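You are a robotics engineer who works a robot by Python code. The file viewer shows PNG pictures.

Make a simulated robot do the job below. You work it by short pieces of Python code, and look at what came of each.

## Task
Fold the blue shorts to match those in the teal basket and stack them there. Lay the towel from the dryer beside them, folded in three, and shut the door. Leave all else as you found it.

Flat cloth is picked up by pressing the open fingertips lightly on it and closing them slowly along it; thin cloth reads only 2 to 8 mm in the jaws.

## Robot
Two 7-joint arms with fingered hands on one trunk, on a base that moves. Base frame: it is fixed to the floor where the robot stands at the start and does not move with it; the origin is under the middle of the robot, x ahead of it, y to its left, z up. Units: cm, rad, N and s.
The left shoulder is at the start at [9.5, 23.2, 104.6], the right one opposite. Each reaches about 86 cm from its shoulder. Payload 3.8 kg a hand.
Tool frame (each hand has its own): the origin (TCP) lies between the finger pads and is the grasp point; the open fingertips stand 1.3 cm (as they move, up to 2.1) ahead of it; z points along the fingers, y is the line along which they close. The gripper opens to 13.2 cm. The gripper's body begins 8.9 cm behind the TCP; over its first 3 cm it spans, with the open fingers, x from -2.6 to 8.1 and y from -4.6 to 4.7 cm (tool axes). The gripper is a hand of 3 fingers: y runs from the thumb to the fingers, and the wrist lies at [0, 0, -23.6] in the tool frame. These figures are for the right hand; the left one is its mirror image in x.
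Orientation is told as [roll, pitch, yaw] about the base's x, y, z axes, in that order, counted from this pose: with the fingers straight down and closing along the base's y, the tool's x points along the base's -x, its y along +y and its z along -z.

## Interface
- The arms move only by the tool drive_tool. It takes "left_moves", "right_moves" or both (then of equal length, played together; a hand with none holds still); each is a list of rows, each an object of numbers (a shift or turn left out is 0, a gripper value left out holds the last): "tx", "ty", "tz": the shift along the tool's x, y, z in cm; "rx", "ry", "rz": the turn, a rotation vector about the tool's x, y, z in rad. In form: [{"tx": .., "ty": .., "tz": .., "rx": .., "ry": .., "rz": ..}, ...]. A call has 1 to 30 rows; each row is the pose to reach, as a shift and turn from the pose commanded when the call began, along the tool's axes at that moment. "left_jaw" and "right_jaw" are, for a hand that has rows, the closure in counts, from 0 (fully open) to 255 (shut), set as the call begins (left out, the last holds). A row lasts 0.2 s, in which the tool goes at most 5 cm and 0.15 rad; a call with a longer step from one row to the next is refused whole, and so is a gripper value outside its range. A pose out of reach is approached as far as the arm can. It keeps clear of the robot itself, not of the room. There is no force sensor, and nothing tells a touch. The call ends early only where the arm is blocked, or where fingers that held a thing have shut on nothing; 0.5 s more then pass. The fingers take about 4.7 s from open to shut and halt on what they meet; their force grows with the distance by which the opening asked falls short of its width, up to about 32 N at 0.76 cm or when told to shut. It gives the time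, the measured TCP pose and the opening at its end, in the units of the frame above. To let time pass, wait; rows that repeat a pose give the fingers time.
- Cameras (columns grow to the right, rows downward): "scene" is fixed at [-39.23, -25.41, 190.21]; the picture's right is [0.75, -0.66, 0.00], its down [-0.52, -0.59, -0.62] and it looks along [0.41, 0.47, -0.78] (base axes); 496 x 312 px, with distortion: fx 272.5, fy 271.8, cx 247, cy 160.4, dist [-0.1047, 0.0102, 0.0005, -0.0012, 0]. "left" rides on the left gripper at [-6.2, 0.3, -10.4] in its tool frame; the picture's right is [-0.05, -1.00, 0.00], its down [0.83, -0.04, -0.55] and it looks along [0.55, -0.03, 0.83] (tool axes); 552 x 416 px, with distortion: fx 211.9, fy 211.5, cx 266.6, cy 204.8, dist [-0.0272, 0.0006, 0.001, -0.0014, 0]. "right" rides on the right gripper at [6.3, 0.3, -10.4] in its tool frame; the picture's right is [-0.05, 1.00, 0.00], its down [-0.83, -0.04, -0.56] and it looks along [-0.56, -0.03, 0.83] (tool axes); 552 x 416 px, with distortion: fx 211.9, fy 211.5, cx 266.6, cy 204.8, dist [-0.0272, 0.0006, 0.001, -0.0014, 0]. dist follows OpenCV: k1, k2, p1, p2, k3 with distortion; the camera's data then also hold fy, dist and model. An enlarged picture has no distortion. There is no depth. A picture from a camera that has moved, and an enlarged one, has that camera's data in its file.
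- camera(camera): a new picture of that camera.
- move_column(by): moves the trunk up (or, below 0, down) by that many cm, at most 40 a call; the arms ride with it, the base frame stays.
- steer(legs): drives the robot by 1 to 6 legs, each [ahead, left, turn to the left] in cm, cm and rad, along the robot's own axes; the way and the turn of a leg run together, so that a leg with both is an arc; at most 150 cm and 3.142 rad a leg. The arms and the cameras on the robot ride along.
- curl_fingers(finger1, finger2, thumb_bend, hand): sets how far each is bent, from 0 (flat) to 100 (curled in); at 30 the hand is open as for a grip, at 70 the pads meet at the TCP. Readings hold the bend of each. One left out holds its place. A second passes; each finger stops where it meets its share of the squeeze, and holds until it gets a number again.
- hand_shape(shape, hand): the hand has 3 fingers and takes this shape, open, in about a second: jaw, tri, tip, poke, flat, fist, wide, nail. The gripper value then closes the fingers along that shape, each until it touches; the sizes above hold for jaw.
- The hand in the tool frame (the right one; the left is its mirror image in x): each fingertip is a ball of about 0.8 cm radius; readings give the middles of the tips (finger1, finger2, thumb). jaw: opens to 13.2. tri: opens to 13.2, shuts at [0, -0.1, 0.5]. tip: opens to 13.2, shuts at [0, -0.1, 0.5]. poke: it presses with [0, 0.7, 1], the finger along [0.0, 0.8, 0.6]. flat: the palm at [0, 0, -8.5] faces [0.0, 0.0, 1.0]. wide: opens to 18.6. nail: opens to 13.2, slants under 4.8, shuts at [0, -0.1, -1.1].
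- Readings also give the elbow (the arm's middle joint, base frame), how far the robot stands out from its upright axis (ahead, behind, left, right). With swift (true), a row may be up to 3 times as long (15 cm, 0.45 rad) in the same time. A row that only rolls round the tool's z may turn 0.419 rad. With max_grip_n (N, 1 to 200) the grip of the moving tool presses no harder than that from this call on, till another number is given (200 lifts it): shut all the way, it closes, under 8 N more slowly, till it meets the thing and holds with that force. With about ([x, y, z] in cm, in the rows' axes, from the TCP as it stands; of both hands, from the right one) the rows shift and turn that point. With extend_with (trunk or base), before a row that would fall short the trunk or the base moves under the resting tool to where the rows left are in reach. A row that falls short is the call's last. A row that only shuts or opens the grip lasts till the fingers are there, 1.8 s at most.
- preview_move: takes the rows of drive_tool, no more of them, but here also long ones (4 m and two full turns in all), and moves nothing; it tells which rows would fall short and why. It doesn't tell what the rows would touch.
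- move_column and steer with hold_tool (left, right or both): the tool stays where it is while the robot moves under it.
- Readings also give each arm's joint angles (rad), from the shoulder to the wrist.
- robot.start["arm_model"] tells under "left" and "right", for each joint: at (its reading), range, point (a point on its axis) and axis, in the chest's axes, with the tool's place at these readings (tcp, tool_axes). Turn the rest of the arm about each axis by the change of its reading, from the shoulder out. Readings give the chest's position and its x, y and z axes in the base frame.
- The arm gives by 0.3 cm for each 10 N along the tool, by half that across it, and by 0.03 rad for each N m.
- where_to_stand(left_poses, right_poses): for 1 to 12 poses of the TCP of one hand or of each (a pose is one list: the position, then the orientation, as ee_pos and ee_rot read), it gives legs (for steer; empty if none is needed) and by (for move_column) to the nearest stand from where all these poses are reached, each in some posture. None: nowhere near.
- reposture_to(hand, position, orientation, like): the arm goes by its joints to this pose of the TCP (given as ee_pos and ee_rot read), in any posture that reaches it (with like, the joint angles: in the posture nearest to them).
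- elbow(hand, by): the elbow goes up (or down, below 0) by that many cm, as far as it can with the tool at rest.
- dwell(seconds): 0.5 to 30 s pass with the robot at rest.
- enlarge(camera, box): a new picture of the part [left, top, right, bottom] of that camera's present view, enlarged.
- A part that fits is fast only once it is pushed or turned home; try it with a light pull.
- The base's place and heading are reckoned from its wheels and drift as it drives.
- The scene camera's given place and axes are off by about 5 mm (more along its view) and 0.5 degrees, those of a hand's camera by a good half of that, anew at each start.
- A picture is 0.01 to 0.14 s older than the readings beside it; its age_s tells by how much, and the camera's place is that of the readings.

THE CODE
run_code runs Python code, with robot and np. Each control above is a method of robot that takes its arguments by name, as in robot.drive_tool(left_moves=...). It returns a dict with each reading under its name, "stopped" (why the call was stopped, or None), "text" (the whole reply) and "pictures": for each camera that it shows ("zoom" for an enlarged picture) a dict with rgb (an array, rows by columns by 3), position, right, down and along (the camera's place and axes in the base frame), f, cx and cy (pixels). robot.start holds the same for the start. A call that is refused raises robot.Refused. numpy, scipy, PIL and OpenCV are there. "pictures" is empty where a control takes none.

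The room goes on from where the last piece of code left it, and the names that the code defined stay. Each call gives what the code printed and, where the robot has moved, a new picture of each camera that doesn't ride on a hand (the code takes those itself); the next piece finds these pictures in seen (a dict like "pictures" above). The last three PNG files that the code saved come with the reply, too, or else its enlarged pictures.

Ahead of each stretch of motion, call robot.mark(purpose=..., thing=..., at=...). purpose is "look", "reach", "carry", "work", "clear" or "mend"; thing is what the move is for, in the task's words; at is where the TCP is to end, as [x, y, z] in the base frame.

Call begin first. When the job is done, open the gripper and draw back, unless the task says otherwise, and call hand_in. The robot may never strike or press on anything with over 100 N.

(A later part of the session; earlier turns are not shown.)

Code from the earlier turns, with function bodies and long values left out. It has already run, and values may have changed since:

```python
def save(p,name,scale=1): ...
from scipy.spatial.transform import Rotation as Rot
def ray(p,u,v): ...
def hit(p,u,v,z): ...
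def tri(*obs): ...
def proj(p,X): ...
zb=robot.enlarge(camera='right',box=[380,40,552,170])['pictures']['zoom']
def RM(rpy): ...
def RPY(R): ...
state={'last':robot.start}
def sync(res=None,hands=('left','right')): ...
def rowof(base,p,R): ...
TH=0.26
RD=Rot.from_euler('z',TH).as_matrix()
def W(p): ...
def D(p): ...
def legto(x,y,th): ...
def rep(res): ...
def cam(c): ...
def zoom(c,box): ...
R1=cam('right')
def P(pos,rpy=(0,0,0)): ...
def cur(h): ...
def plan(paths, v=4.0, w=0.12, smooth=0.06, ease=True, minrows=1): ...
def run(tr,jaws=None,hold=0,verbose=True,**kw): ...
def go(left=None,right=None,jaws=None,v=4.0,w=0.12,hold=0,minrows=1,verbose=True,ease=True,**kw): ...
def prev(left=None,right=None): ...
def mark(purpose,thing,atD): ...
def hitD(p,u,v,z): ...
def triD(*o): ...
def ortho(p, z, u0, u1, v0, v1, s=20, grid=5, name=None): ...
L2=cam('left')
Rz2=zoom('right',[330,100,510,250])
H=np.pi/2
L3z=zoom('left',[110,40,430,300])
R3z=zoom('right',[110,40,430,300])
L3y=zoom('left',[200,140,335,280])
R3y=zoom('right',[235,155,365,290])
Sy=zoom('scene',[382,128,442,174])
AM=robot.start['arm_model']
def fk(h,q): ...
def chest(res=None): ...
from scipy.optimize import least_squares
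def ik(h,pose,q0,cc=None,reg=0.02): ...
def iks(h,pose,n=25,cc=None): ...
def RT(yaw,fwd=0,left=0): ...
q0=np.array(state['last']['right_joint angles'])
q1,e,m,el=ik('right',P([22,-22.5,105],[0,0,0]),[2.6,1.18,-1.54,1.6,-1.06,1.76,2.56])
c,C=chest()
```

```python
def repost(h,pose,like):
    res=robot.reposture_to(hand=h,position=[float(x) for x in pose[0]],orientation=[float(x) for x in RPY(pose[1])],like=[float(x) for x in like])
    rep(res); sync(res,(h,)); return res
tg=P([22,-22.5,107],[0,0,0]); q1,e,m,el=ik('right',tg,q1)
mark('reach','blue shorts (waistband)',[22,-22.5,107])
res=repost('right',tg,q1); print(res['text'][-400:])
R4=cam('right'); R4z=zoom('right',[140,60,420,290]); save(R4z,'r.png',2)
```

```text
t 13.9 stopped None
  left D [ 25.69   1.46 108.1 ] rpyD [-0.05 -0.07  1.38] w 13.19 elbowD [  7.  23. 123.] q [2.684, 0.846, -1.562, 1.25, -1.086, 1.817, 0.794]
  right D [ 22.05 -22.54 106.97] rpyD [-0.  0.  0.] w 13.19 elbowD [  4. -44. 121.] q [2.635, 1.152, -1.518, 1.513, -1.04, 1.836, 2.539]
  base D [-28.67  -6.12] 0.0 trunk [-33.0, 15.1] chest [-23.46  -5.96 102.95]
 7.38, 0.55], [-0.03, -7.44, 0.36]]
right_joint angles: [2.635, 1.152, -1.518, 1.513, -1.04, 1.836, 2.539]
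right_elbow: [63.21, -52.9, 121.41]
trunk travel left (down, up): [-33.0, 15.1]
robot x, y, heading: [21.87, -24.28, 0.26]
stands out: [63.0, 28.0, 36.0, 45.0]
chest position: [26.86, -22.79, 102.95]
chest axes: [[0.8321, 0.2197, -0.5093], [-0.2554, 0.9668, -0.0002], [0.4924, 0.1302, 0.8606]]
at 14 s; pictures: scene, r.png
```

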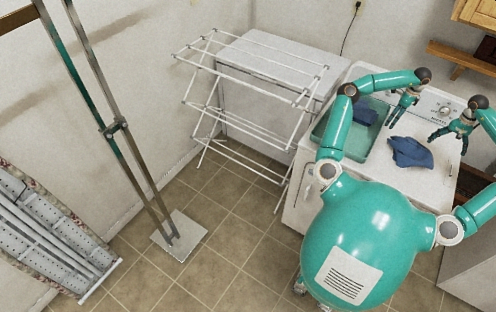

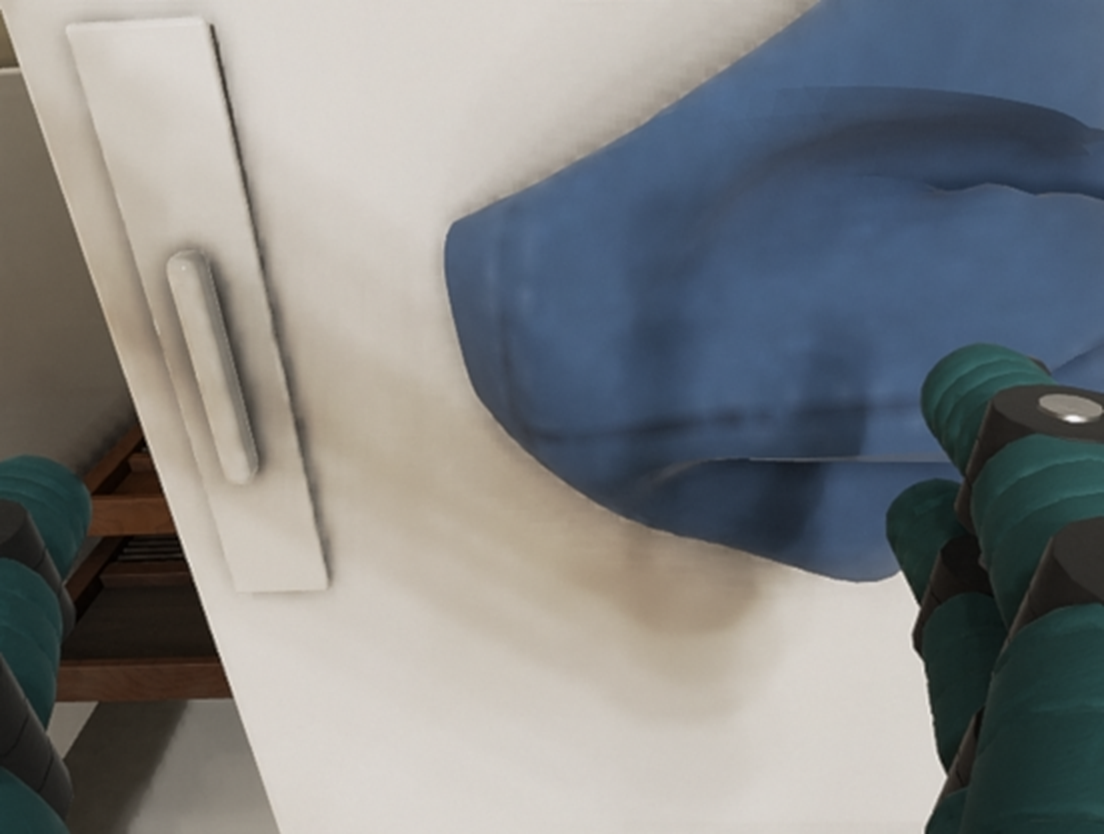

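```python
print(triD((R4z,210/2,20/2),(R3z,665/2,193/2)), triD((R4z,68/2,28/2),(R3z,636/2,75/2)), triD((R4z,328/2,587/2),(R3z,221/2,392/2)))
print('corner',triD((R4z,452/2,226/2),(R3y,430/2,57/2)), 'junction',triD((R4z,525/2,435/2),(R3y,220/2,290/2)))
mark('reach','blue shorts (waistband)',[22,-22.3,94.3])
res=go(right=P([22,-22.3,99.0],[0,0,0]),jaws={'right':120},v=1.2)
print(res['right_fingertips'],res['right_bend'])
R5=cam('right'); save(R5,'r.png',2)
```

```text
(array([ 15.1 , -30.35,  92.46]), [0.1, 0.1]) (array([ 15.09, -34.16,  92.9 ]), [0.09, 0.09]) (array([ 34.28, -30.3 ,  93.5 ]), [0.07, 0.07])
corner (array([ 20.68, -24.06,  93.18]), [0.09, 0.09]) junction (array([ 26.35, -22.07,  96.3 ]), [0.04, 0.04])
t 15.8 stopped None
  left D [ 25.69   1.46 108.11] rpyD [-0.05 -0.07  1.38] w 13.19 elbowD [  7.  23. 123.] q [2.684, 0.846, -1.562, 1.25, -1.086, 1.819, 0.794]
  right D [ 21.98 -22.31  98.97] rpyD [-0.  0.  0.] w 7.04 elbowD [  4. -46. 119.] q [2.532, 1.201, -1.573, 1.7, -1.101, 1.655, 2.597]
  base D [-28.67  -6.12] 0.0 trunk [-33.0, 15.1] chest [-23.46  -5.98 102.91]
[[1.2, 4.27, 0.46], [-1.21, 4.28, 0.51], [-0.06, -4.38, 0.37]] [49.0, 49.0, 49.0]
at 16 s; pictures: scene, r.png
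```

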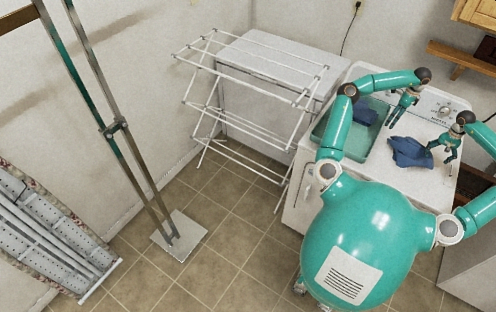

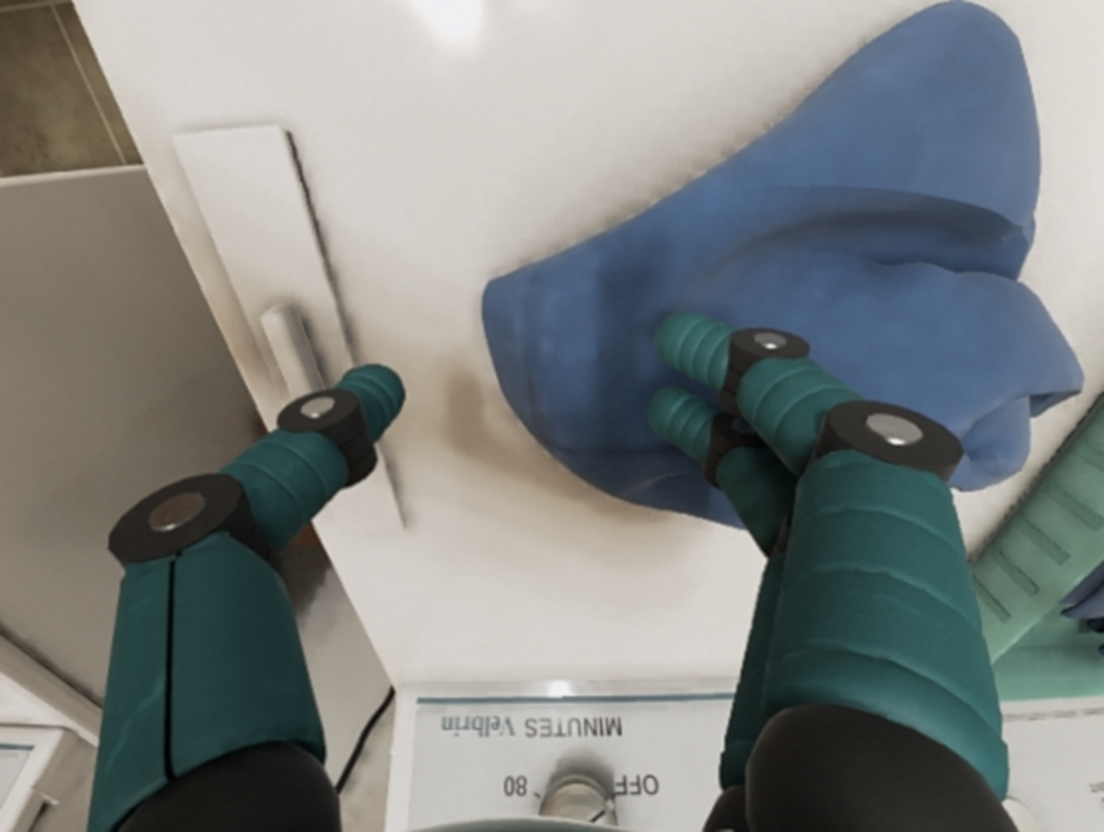

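```python
print(triD((R4z,210/2,20/2),(R5,283/2,127/2)), triD((R4z,68/2,28/2),(R5,175/2,134/2)), triD((R4z,328/2,587/2),(R5,404/2,528/2)))
res=go(right=P([22,-22.3,94.0],[0,0,0]),v=1.5)
print(res['right_fingertips'],res['right_bend'])
R6=cam('right'); save(R6,'r.png',2)
Sx=zoom('scene',[395,135,455,181]); save(Sx,'s.png',2)
```

```text
(array([ 15.02, -30.08,  93.37]), [0.01, 0.01]) (array([ 14.95, -34.4 ,  92.43]), [0.04, 0.04]) (array([ 34.69, -30.56,  92.84]), [0.04, 0.04])
t 17.2 stopped None
  left D [ 25.69   1.46 108.11] rpyD [-0.05 -0.07  1.38] w 13.19 elbowD [  7.  23. 123.] q [2.684, 0.846, -1.562, 1.25, -1.086, 1.819, 0.794]
  right D [ 22.02 -22.24  94.03] rpyD [-0.  0. -0.] w 7.06 elbowD [  5. -47. 117.] q [2.45, 1.211, -1.593, 1.78, -1.164, 1.557, 2.63]
  base D [-28.67  -6.12] 0.0 trunk [-33.0, 15.1] chest [-23.46  -5.98 102.91]
[[1.2, 4.27, 0.46], [-1.21, 4.28, 0.51], [-0.06, -4.38, 0.37]] [49.0, 49.0, 49.0]
at 17 s; pictures: scene, r.png, s.png
```

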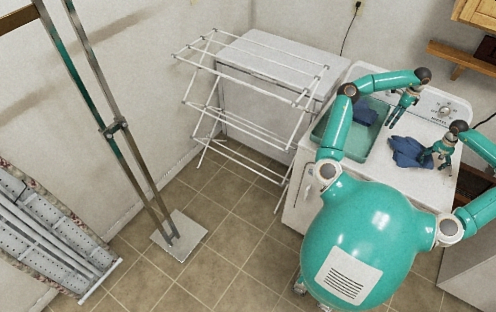

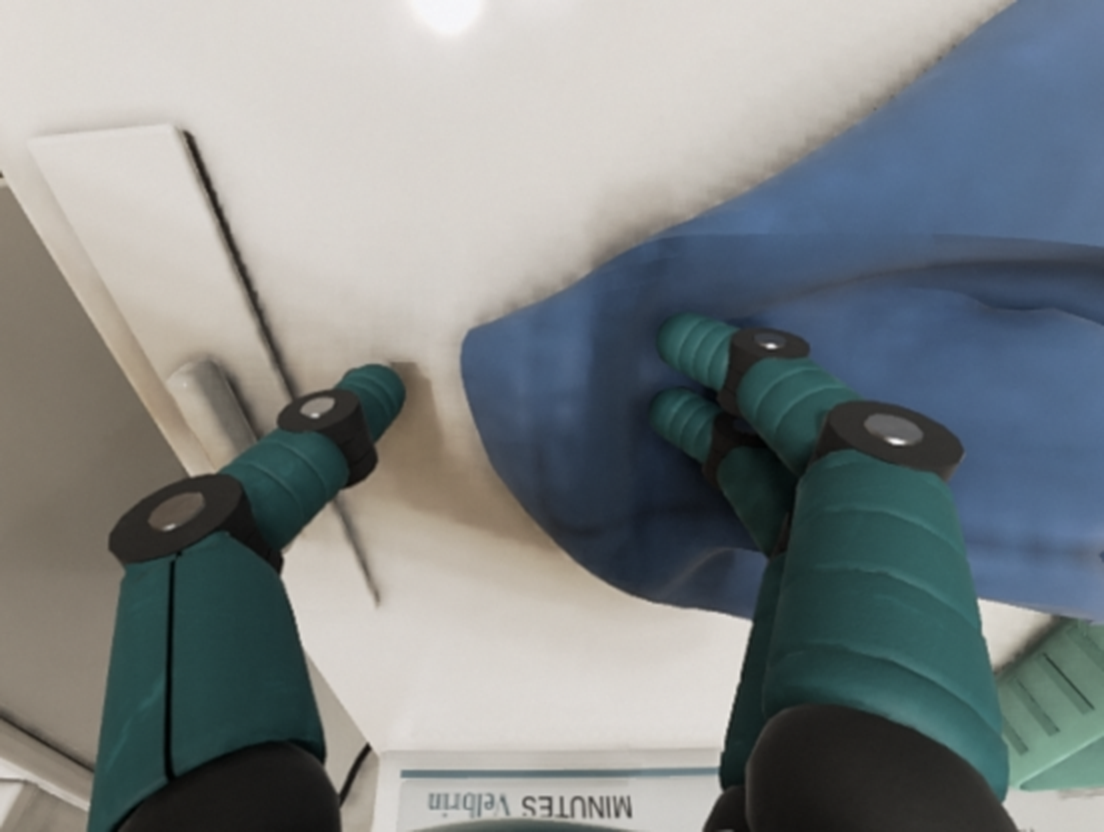

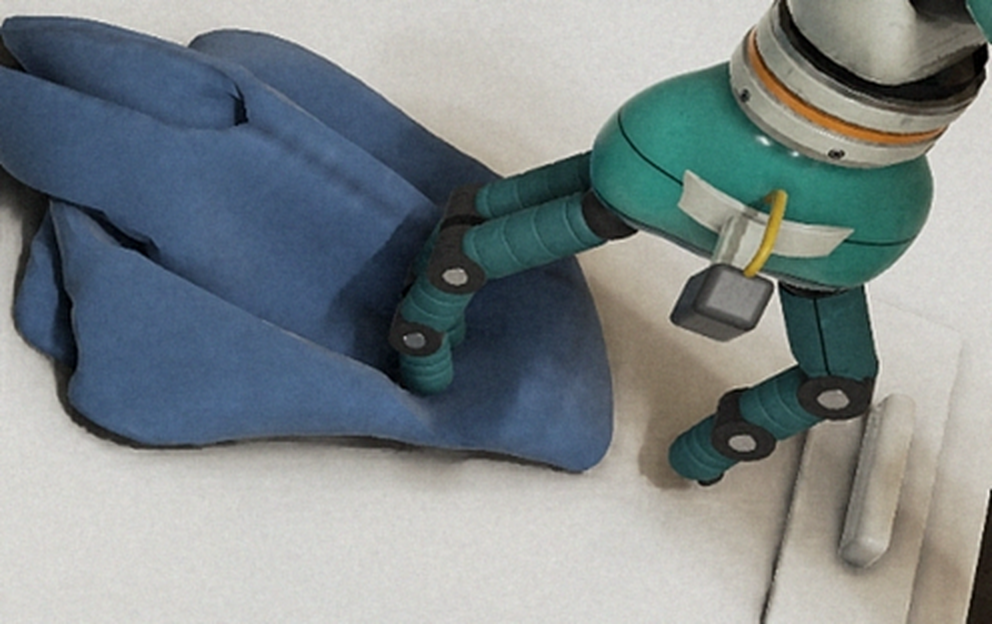

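```python
print(triD((R4z,210/2,20/2),(R6,172/2,125/2)), triD((R4z,68/2,28/2),(R6,30/2,140/2)), triD((R4z,328/2,587/2),(R6,379/2,604/2)))
res=go(right=P([22,-22.3,93.3],[0,0,0]),v=1.0)
print(res['right_fingertips'],res['right_bend'])
R6=cam('right'); save(zoom('right',[150,130,400,260]),'r.png',2)
```

```text
(array([ 15.01, -30.09,  93.34]), [0.02, 0.02]) (array([ 14.98, -34.26,  92.72]), [0.02, 0.02]) (array([ 34.96, -30.68,  92.49]), [0.04, 0.04])
t 17.9 stopped None
  left D [ 25.67   1.45 108.12] rpyD [-0.05 -0.07  1.38] w 13.19 elbowD [  7.  23. 123.] q [2.684, 0.846, -1.562, 1.25, -1.086, 1.817, 0.794]
  right D [ 21.99 -22.24  93.55] rpyD [ 0. -0. -0.] w 7.06 elbowD [  5. -47. 117.] q [2.44, 1.216, -1.593, 1.791, -1.171, 1.541, 2.635]
  base D [-28.67  -6.12] 0.0 trunk [-33.0, 15.1] chest [-23.48  -5.98 102.91]
   right off cmd by [-0.01  0.06  0.25]
[[1.2, 4.27, 0.46], [-1.21, 4.28, 0.51], [-0.06, -4.38, 0.37]] [49.0, 49.0, 49.0]
at 18 s; pictures: scene, r.png
```

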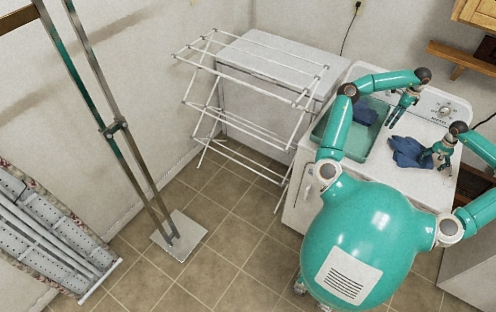

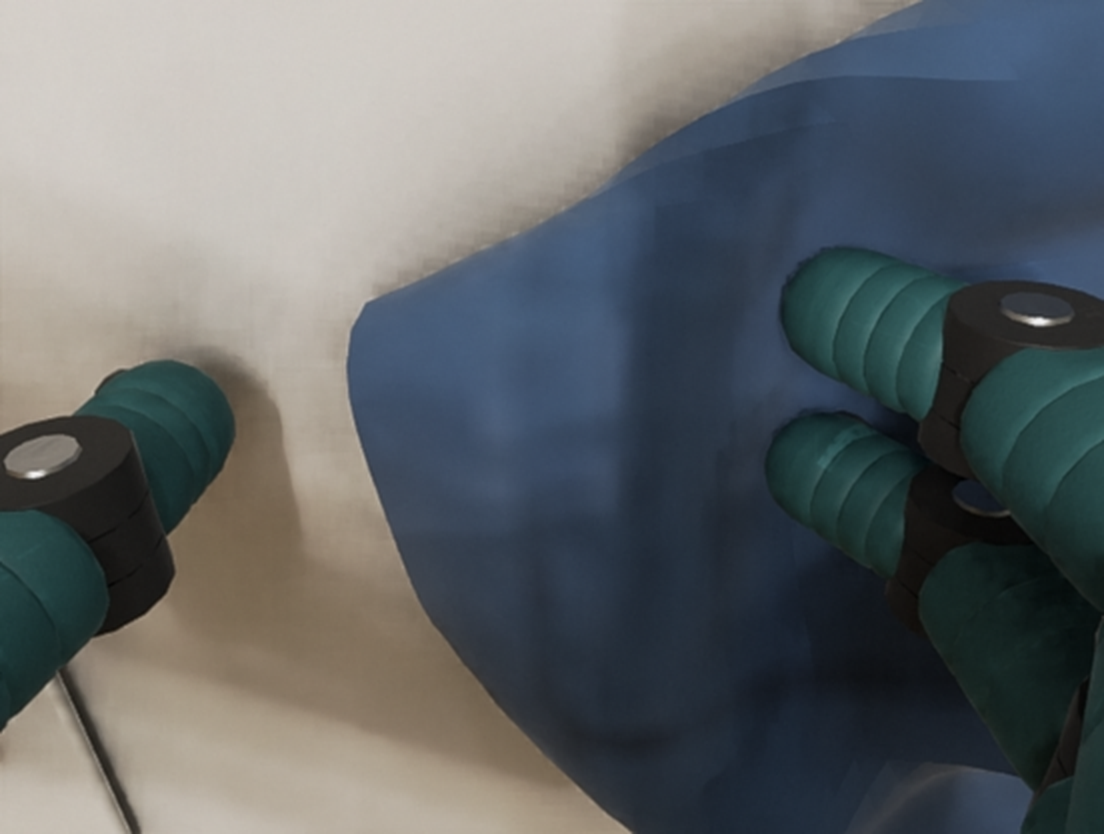

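```python
ZT=92.2
mark('work','blue shorts (pinch waistband)',[22,-22.3,93.4])
res=run({'right':[P([22,-22.3,93.4],[0,0,0])]*10},jaws={'right':255})
print(res['right_fingertips'],res['right_bend'])
R7=cam('right'); save(R7,'r.png',2)
Sx=zoom('scene',[385,130,455,183]); save(Sx,'s.png',2)
```

```text
t 20.4 stopped None
  left D [ 25.67   1.47 108.12] rpyD [-0.05 -0.07  1.38] w 13.19 elbowD [  7.  23. 123.] q [2.684, 0.846, -1.562, 1.25, -1.086, 1.819, 0.794]
  right D [ 22.04 -22.23  93.58] rpyD [ 0.01 -0.   -0.  ] w 1.28 elbowD [  5. -47. 117.] q [2.44, 1.216, -1.593, 1.789, -1.171, 1.543, 2.632]
  base D [-28.67  -6.12] 0.0 trunk [-33.0, 15.1] chest [-23.47  -5.97 102.91]
[[1.17, 1.72, 0.59], [-1.17, 1.88, 0.46], [-0.03, -1.33, 0.37]] [65.0, 63.0, 68.0]
at 21 s; pictures: scene, r.png, s.png
```

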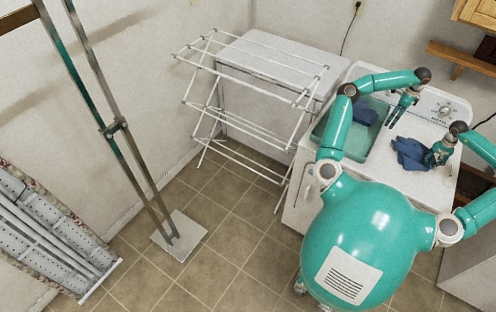

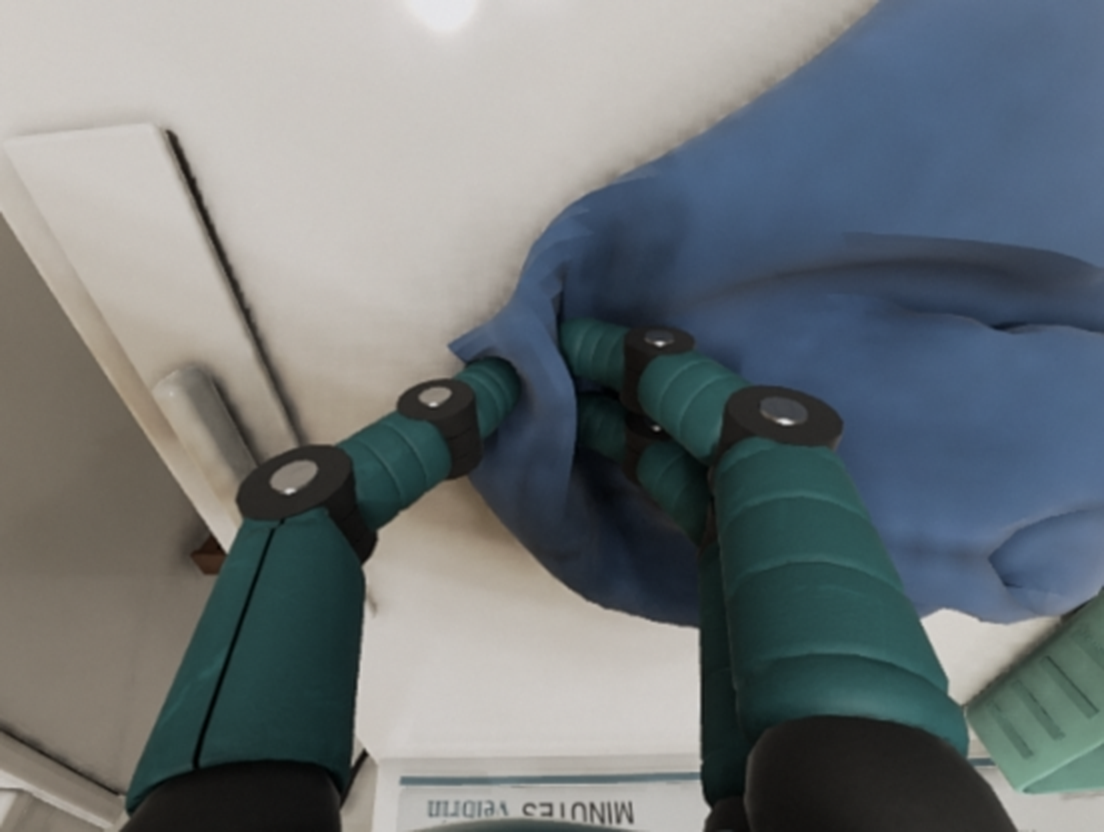

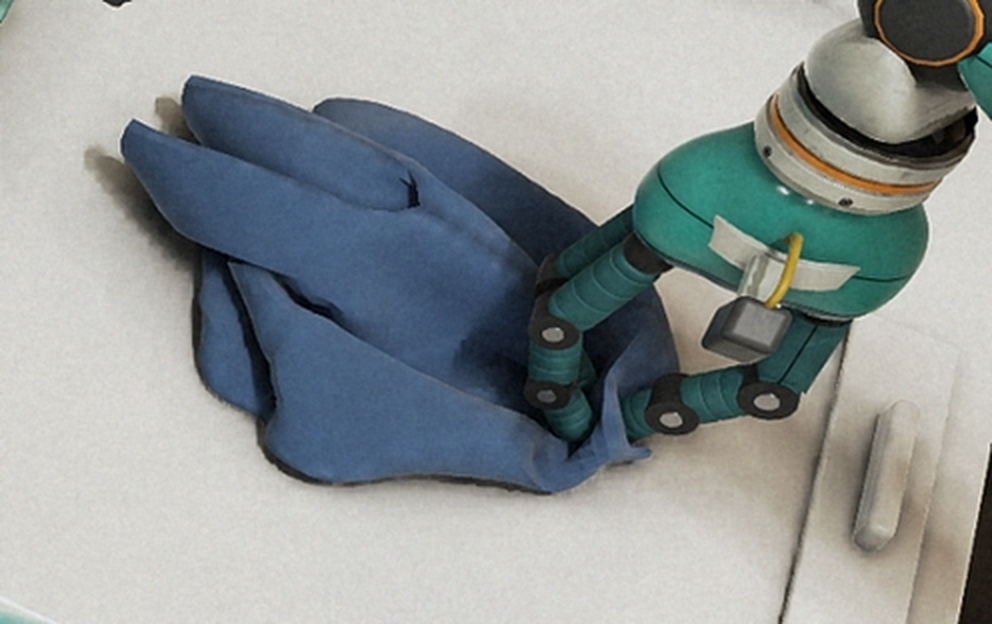

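```python
qL=state['last']['left_joint angles']; qR=state['last']['right_joint angles']
for pos,f_,l_ in [([22,3,113],0.4,-0.8),([22,0,113],0.5,-0.7),([24,-5,112],0.4,-0.9),([24,-10,110],0.3,-1.2)]:
    q,e,m,el=ik('left',P(pos,RT(H,f_,l_)),qL); print(pos,f_,l_,q,round(e,2),round(m,2),el)
pr=[P([22.5,-21,103],RT(0.1)),P([24,-19,116],RT(0.8,0.25,0.2)),P([25,-18,128],RT(H,0.5,0.5))]
pl=[P([25,2,109],RT(1.45,0.1,-0.2)),P([23.5,2,111],RT(H,0.3,-0.5)),P([22,1,113],RT(H,0.5,-0.7))]
prev(left=pl,right=pr)
```

```text
[22, 3, 113] 0.4 -0.8 [ 2.08  1.42 -0.76  1.91 -1.14  1.19  1.15] 0.0 0.6 [  1.19  41.51 111.94]
[22, 0, 113] 0.5 -0.7 [ 2.17  1.32 -0.79  1.97 -1.34  1.25  1.32] 0.0 0.54 [  3.47  38.97 113.13]
[24, -5, 112] 0.4 -0.9 [ 2.07  1.22 -0.8   1.89 -1.31  1.07  1.28] 0.0 0.62 [  5.98  37.14 110.55]
[24, -10, 110] 0.3 -1.2 [ 2.02  1.22 -0.98  1.92 -1.14  0.62  1.15] 0.0 0.59 [  6.19  37.4  108.89]
every row is in reach
at 21 s; pictures: scene
```

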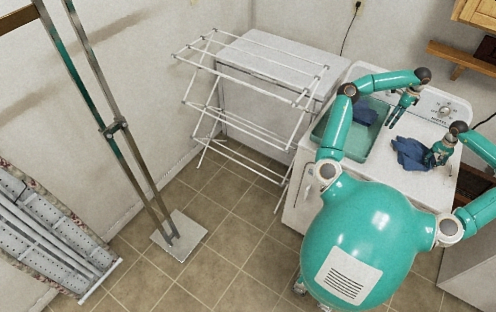

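```python
Sr=zoom('scene',[250,55,345,225]); save(Sr,'s.png',3)
```

```text
at 21 s; pictures: s.png
```

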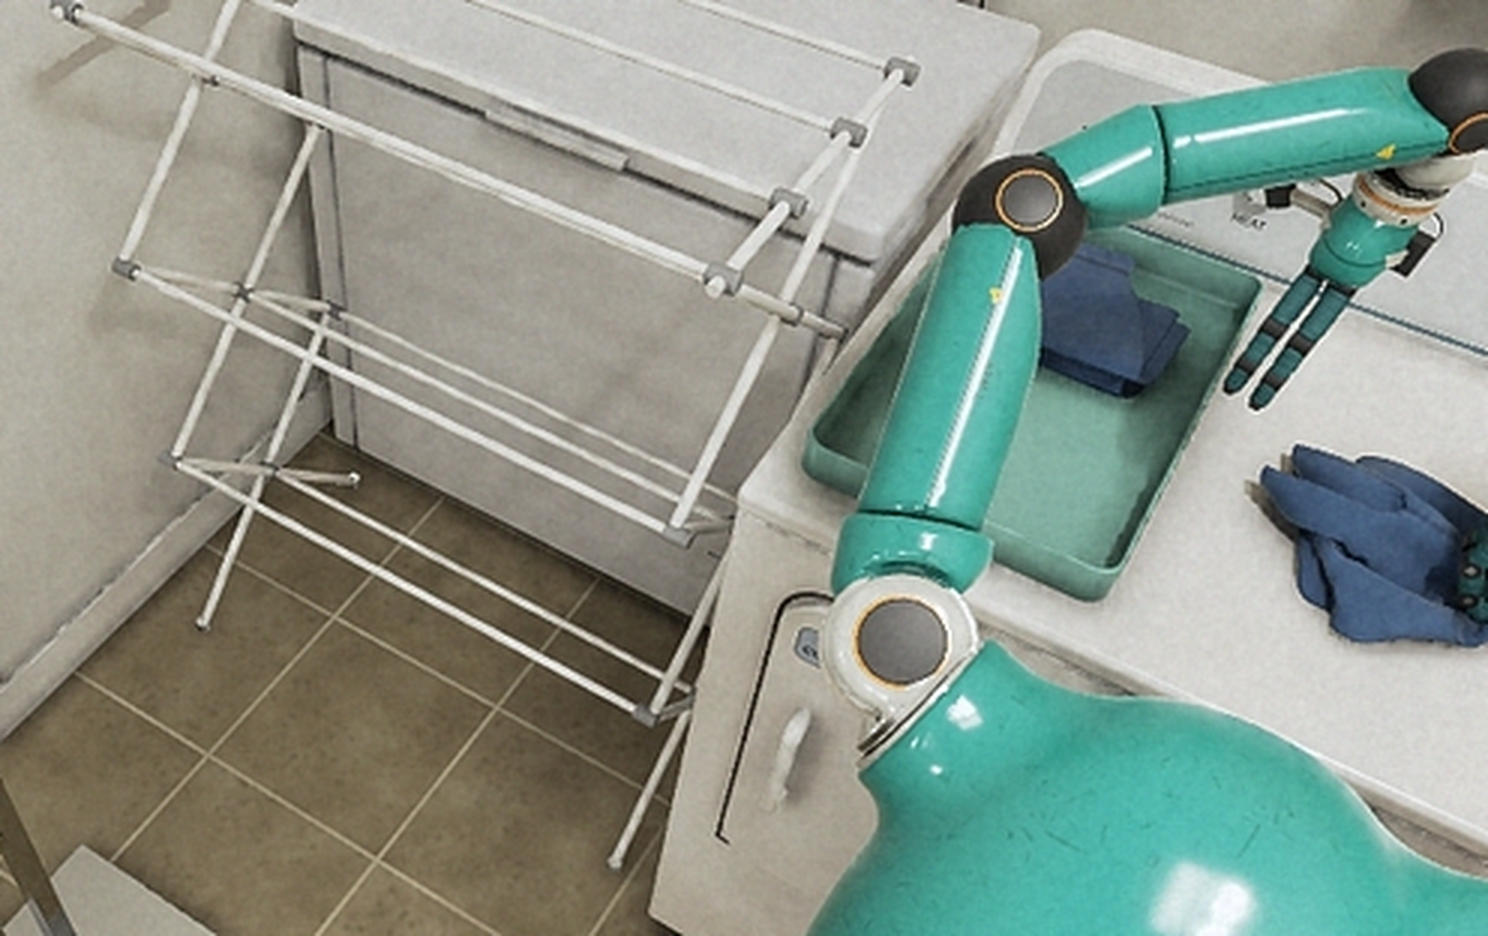

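```python
print('foot',hitD(Sr,615/3,865/3,0.5),'left foot',hitD(Sr,202/3,627/3,0.5),hitD(Sr,354/3,480/3,0.5))
for h_ in (100,105,110,115): print(h_,hitD(Sr,722/3,278/3,h_),hitD(Sr,902/3,72/3,h_))
print('X joint',triD((Sr,790/3,313/3),(L2,95/2,445/2)))
print('handle top',triD((Sr,795/3,722/3),(zb,435/2,235/2)),'bottom',triD((Sr,776/3,790/3),(zb,212/2,238/2)))
print('handle root top',triD((Sr,803/3,720/3),(zb,432/2,325/2)))
def hitu(p,u,v,U):
    o,d=ray(p,u,v); oD=D(o); dD=d@RD; return oD+dD*(U-oD[0])/dD[0]
print('dryer bottom left',hitD(Sr,652/3,915/3,1))
for U in(-0.5,0.5): print(U,'door bl',hitu(Sr,719/3,837/3,U),'tl',hitu(Sr,785/3,603/3,U))
```

```text
foot [ 5.62 44.9   0.5 ] left foot [  5.54 122.15   0.5 ] [ 45.21 120.73   0.5 ]
100 [ 15.53  48.16 100.  ] [ 57.26  47.7  100.  ]
105 [  9.79  45.96 105.  ] [ 49.21  45.53 105.  ]
110 [  4.05  43.76 110.  ] [ 41.15  43.36 110.  ]
115 [ -1.69  41.57 115.  ] [ 33.1   41.18 115.  ]
X joint (array([25.52, 43.84, 90.06]), [0.35, 0.35])
handle top (array([-4.61, 24.71, 68.37]), [0.25, 0.25]) bottom (array([-4.41, 24.38, 55.02]), [0.3, 0.3])
handle root top (array([-2.07, 24.89, 67.39]), [0.88, 0.88])
dryer bottom left [ 1.51 36.59  1.  ]
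-0.5 door bl [-0.5  29.98 33.55] tl [-0.5  30.   79.88]
0.5 door bl [ 0.5  30.22 31.76] tl [ 0.5  30.24 78.62]
at 21 s; pictures: none, as the robot has not moved
```

```python
pl=[P([25.5,1.5,109],RT(1.45,0.05,-0.15)),P([25,1,110.5],RT(H,0.15,-0.35)),P([24,0,112],RT(H,0.3,-0.55))]
mark('work','blue shorts (lift to hang open)',[25,-18,128])
res=go(left=pl,right=pr,v=3.5,w=0.13)
def look(box=[340,60,480,200],sl=2):
    global Ls,Rs,Ss
    Ls=cam('left');Rs=cam('right');Ss=zoom('scene',box)
    save(Ls,'l.png',sl);save(Rs,'r.png',sl);save(Ss,'s.png',2)
look([375,70,485,190])
```

```text
t 25.2 stopped None
  left D [ 23.97  -0.01 112.03] rpyD [-0.34  0.54  1.47] w 13.19 elbowD [  2.  36. 120.] q [2.59, 1.269, -1.372, 1.705, -1.03, 1.265, 1.091]
  right D [ 24.94 -18.06 128.01] rpyD [-0.55 -0.48  1.71] w 0.0 elbowD [  1. -45. 124.] q [2.723, 1.18, -1.122, 1.307, -1.182, 1.646, 0.958]
  base D [-28.67  -6.12] 0.0 trunk [-33.0, 15.1] chest [-23.46  -5.98 102.95]
at 26 s; pictures: scene, l.png, r.png, s.png
```

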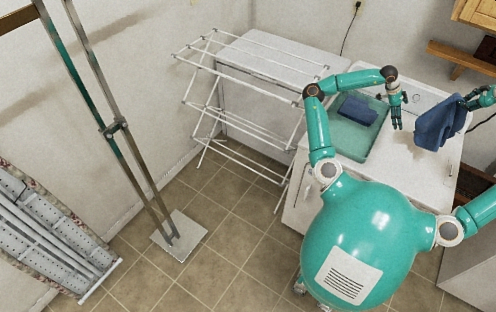

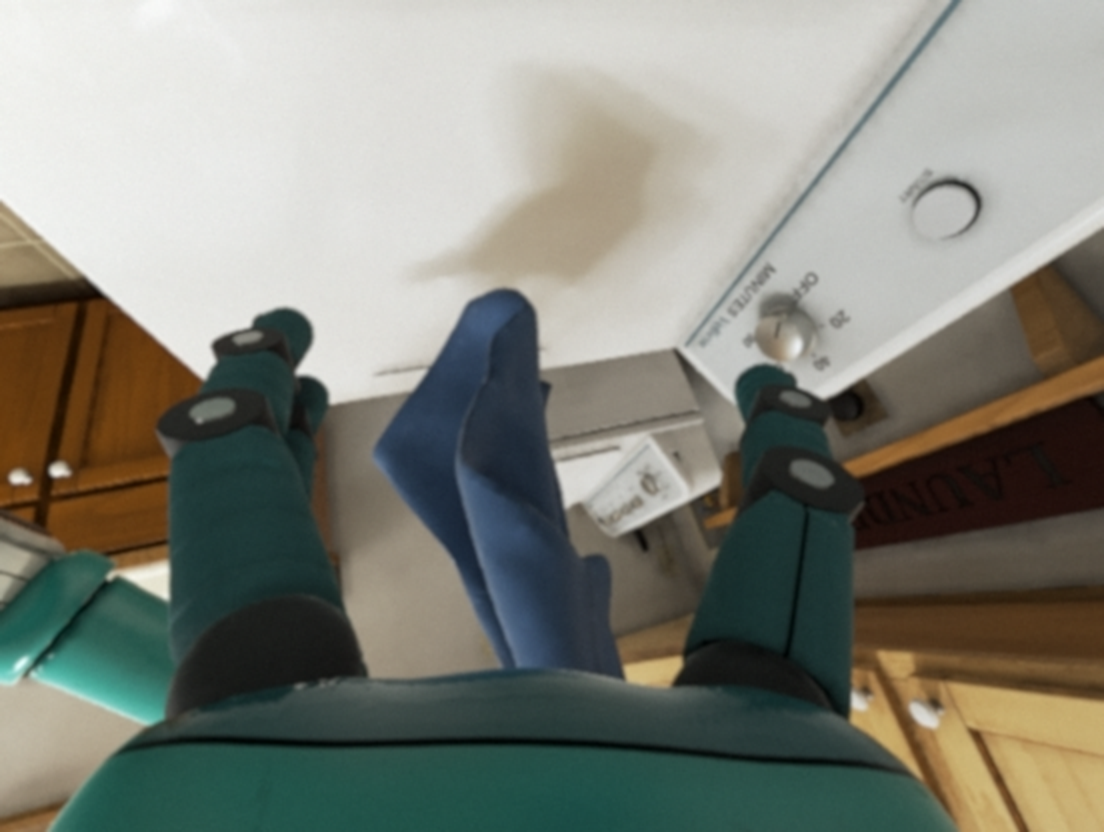

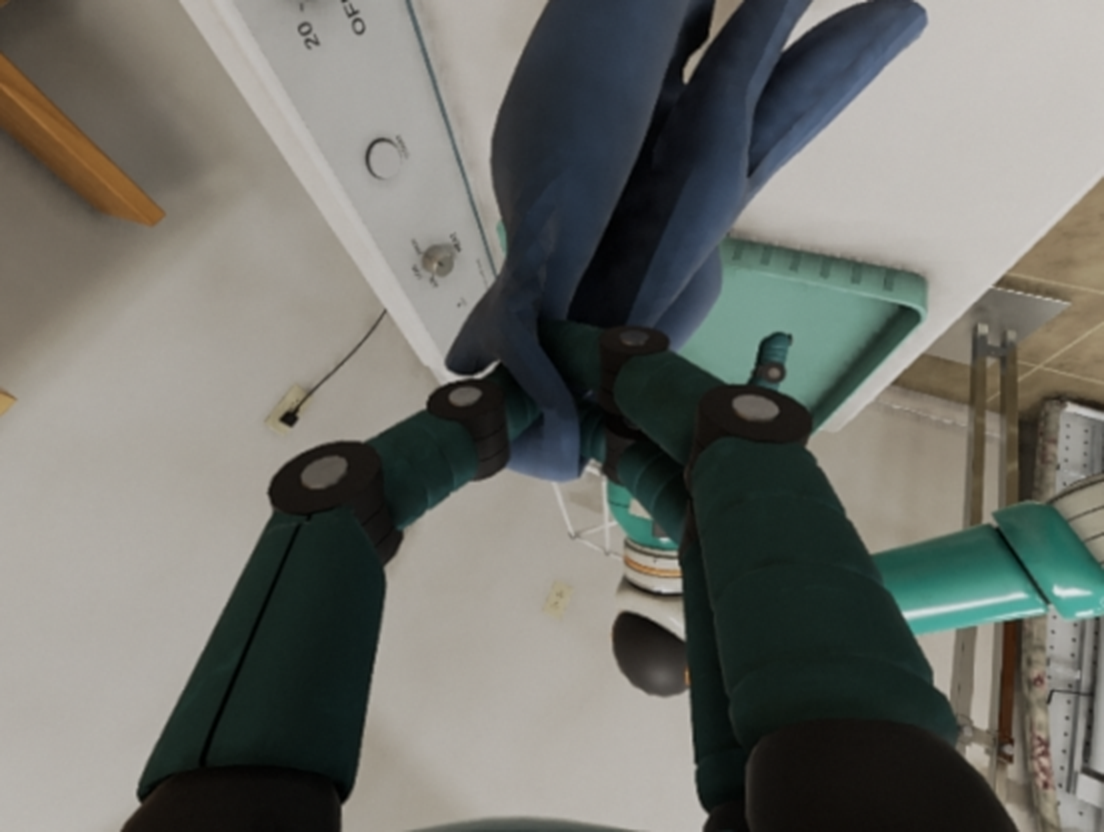

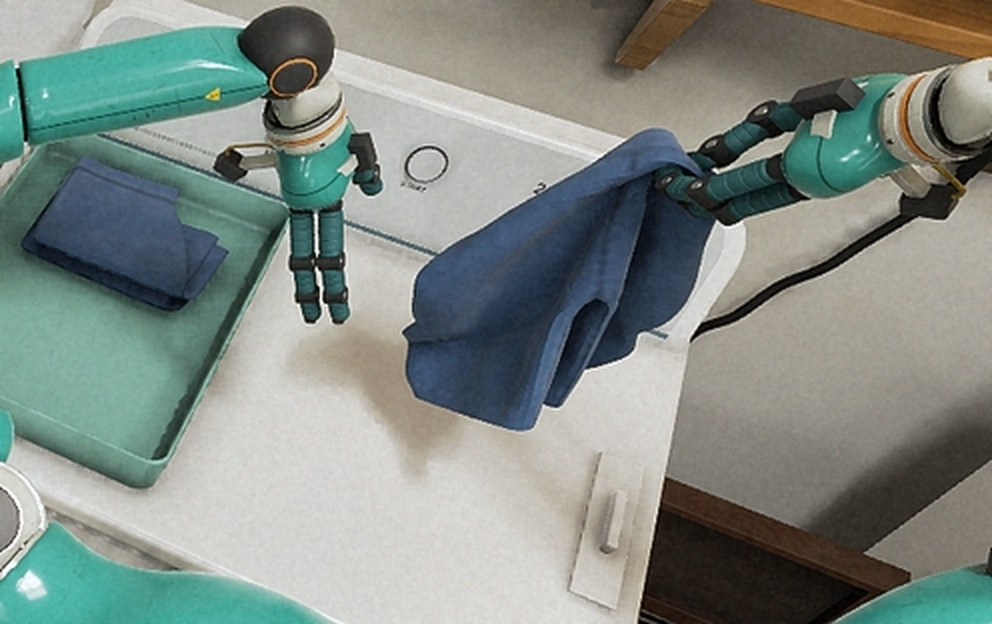

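```python
Sa=zoom('scene',[408,88,472,158]); save(Sa,'s.png',3)
La=zoom('left',[170,135,340,345]); save(La,'l.png',2)
Ra=zoom('right',[200,0,480,250]); save(Ra,'r.png',2)
print(state['last']['right_fingertips'],state['last']['right_bend'])
```

```text
[[1.16, 0.84, 0.49], [-1.22, 1.1, 0.4], [0.04, -0.32, 0.3]] [70.0, 68.0, 70.0]
at 32 s; pictures: s.png, l.png, r.png
```

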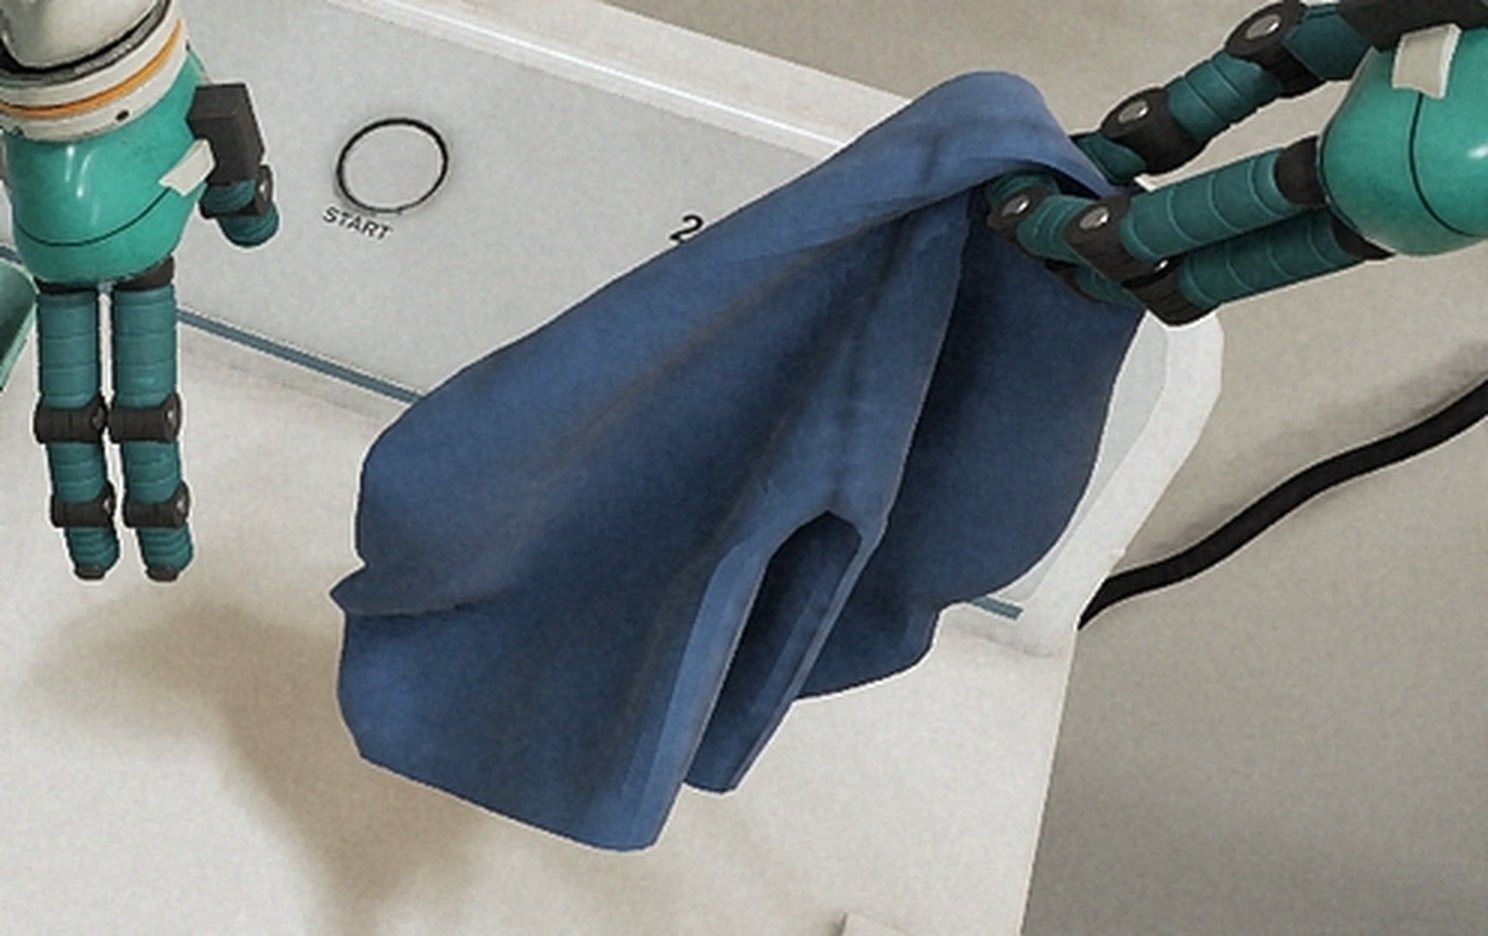

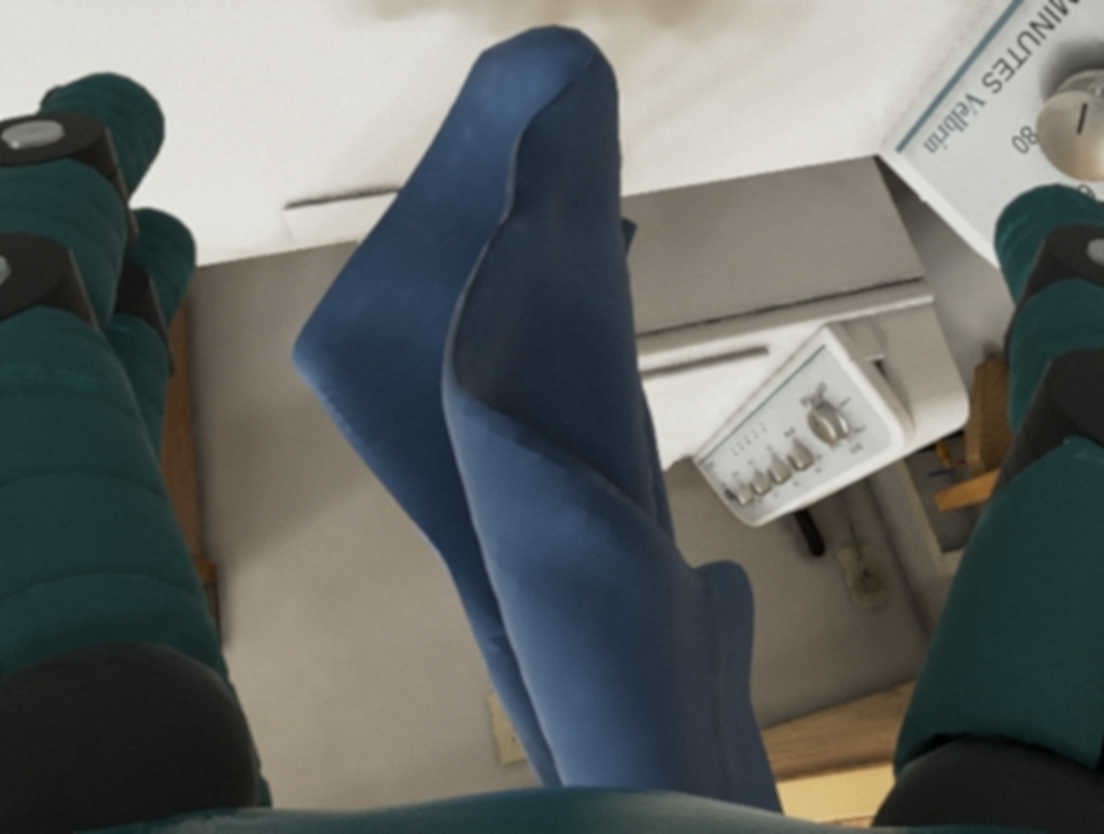

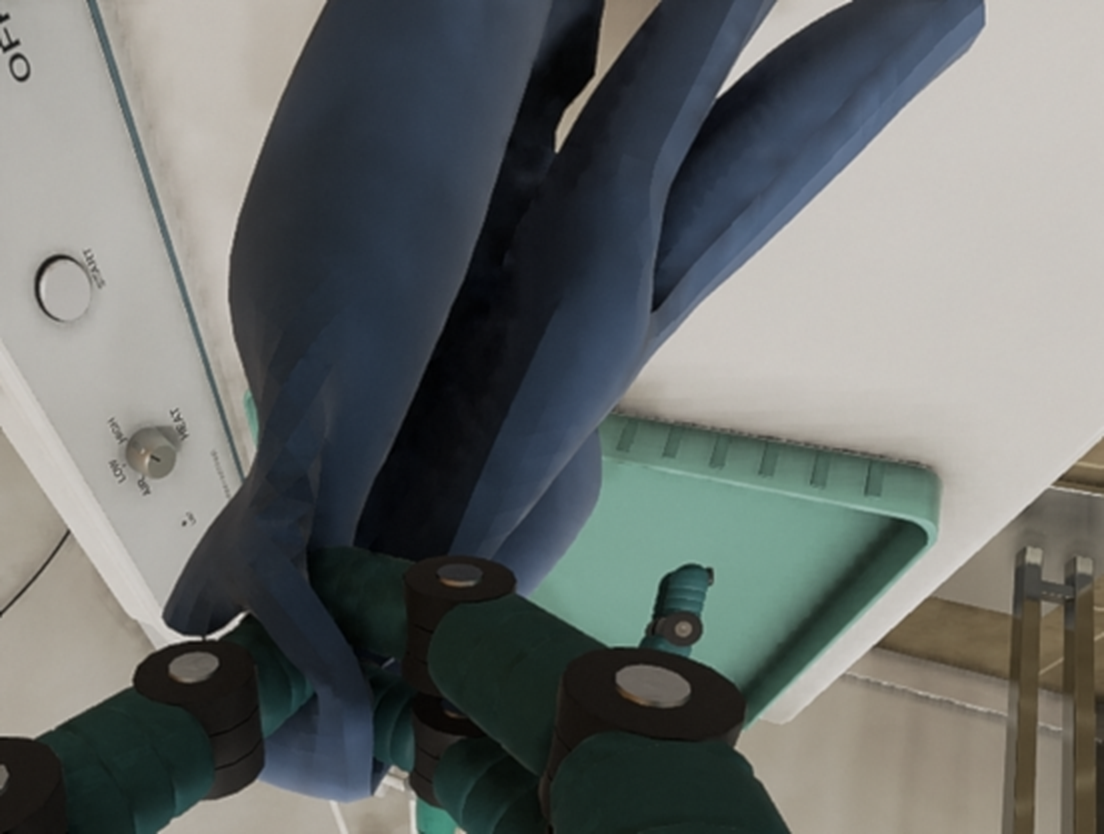

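```python
def rayD(p,u,v):
    o,d=ray(p,u,v); return D(o),d@RD
o,d=rayD(La,738/2,568/2); print(o,d)
pin=D(state['last']['right_ee_pos'])
for t in range(14,30,2): X=o+d*t; print(t,X,round(np.linalg.norm(X-pin),1),proj(Sa,W(X))[0]*3)
print('inner hem corner',triD((La,295/2,352/2),(Sa,645/3,848/3)),triD((Ra,975/2,10/2),(Sa,645/3,848/3)))
print('outer hem corner',triD((La,490/2,50/2),(Sa,363/3,757/3)))
print('bulge',triD((La,447/2,390/2),(Sa,333/3,595/3)),triD((La,447/2,390/2),(Sa,365/3,470/3)))
print('crotch',triD((Ra,655/2,312/2),(Sa,828/3,510/3)))
print('held corner',triD((Ra,170/2,615/2),(Sa,1140/3,190/3)))
```

```text
[ 21.19  10.57 117.08] [ 0.29 -0.96 -0.02]
14 [ 25.25  -2.83 116.75] 18.9 [352.1  277.25]
16 [ 25.83  -4.74 116.7 ] 17.5 [414.6  289.45]
18 [ 26.41  -6.65 116.66] 16.2 [477.47 301.72]
20 [ 26.99  -8.57 116.61] 15.0 [540.69 314.06]
22 [ 27.58 -10.48 116.56] 14.0 [604.29 326.48]
24 [ 28.16 -12.39 116.52] 13.2 [668.25 338.96]
26 [ 28.74 -14.3  116.47] 12.7 [732.58 351.52]
28 [ 29.32 -16.22 116.42] 12.5 [797.29 364.15]
inner hem corner (array([ 16.75, -19.13, 105.45]), [0.29, 0.29]) (array([ 16.76, -19.18, 105.79]), [0.02, 0.02])
outer hem corner (array([ 25.13, -12.15,  98.34]), [0.1, 0.1])
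bulge (array([ 20.55,  -7.63, 109.98]), [1.64, 1.64]) (array([ 21.58,  -6.04, 112.12]), [0.26, 0.26])
crotch (array([ 21.32, -17.93, 116.97]), [0.06, 0.06])
held corner (array([ 26.21, -19.78, 128.21]), [0.79, 0.79])
at 32 s; pictures: none, as the robot has not moved
```

```python
pr=[P([25,-18,127.5],RT(H+a,0.5,0.45)) for a in (0.8,1.6,2.3)]
prev(right=pr)
mark('work','blue shorts (turn the free corner to the left hand)',[25,-18,127.5])
res=go(right=pr,w=0.14,hold=1)
Ls=cam('left');Rs=cam('right')
Sa=zoom('scene',[400,85,480,165]); save(Sa,'s.png',2.5)
La=zoom('left',[150,125,400,345]); save(La,'l.png',2)
save(Rs,'r.png',2)
```

```text
every row is in reach
t 35.8 stopped None
  left D [ 23.95  -0.01 112.03] rpyD [-0.34  0.54  1.47] w 13.19 elbowD [  2.  36. 120.] q [2.587, 1.271, -1.374, 1.707, -1.03, 1.262, 1.089]
  right D [ 24.94 -18.02 127.61] rpyD [-0.    0.68 -2.41] w 0.0 elbowD [  3. -44. 123.] q [2.642, 1.124, -0.965, 1.306, -1.3, 1.752, -1.311]
  base D [-28.67  -6.13] 0.0 trunk [-33.0, 15.1] chest [-23.49  -5.97 103.07]
at 38 s; pictures: scene, s.png, l.png, r.png
```

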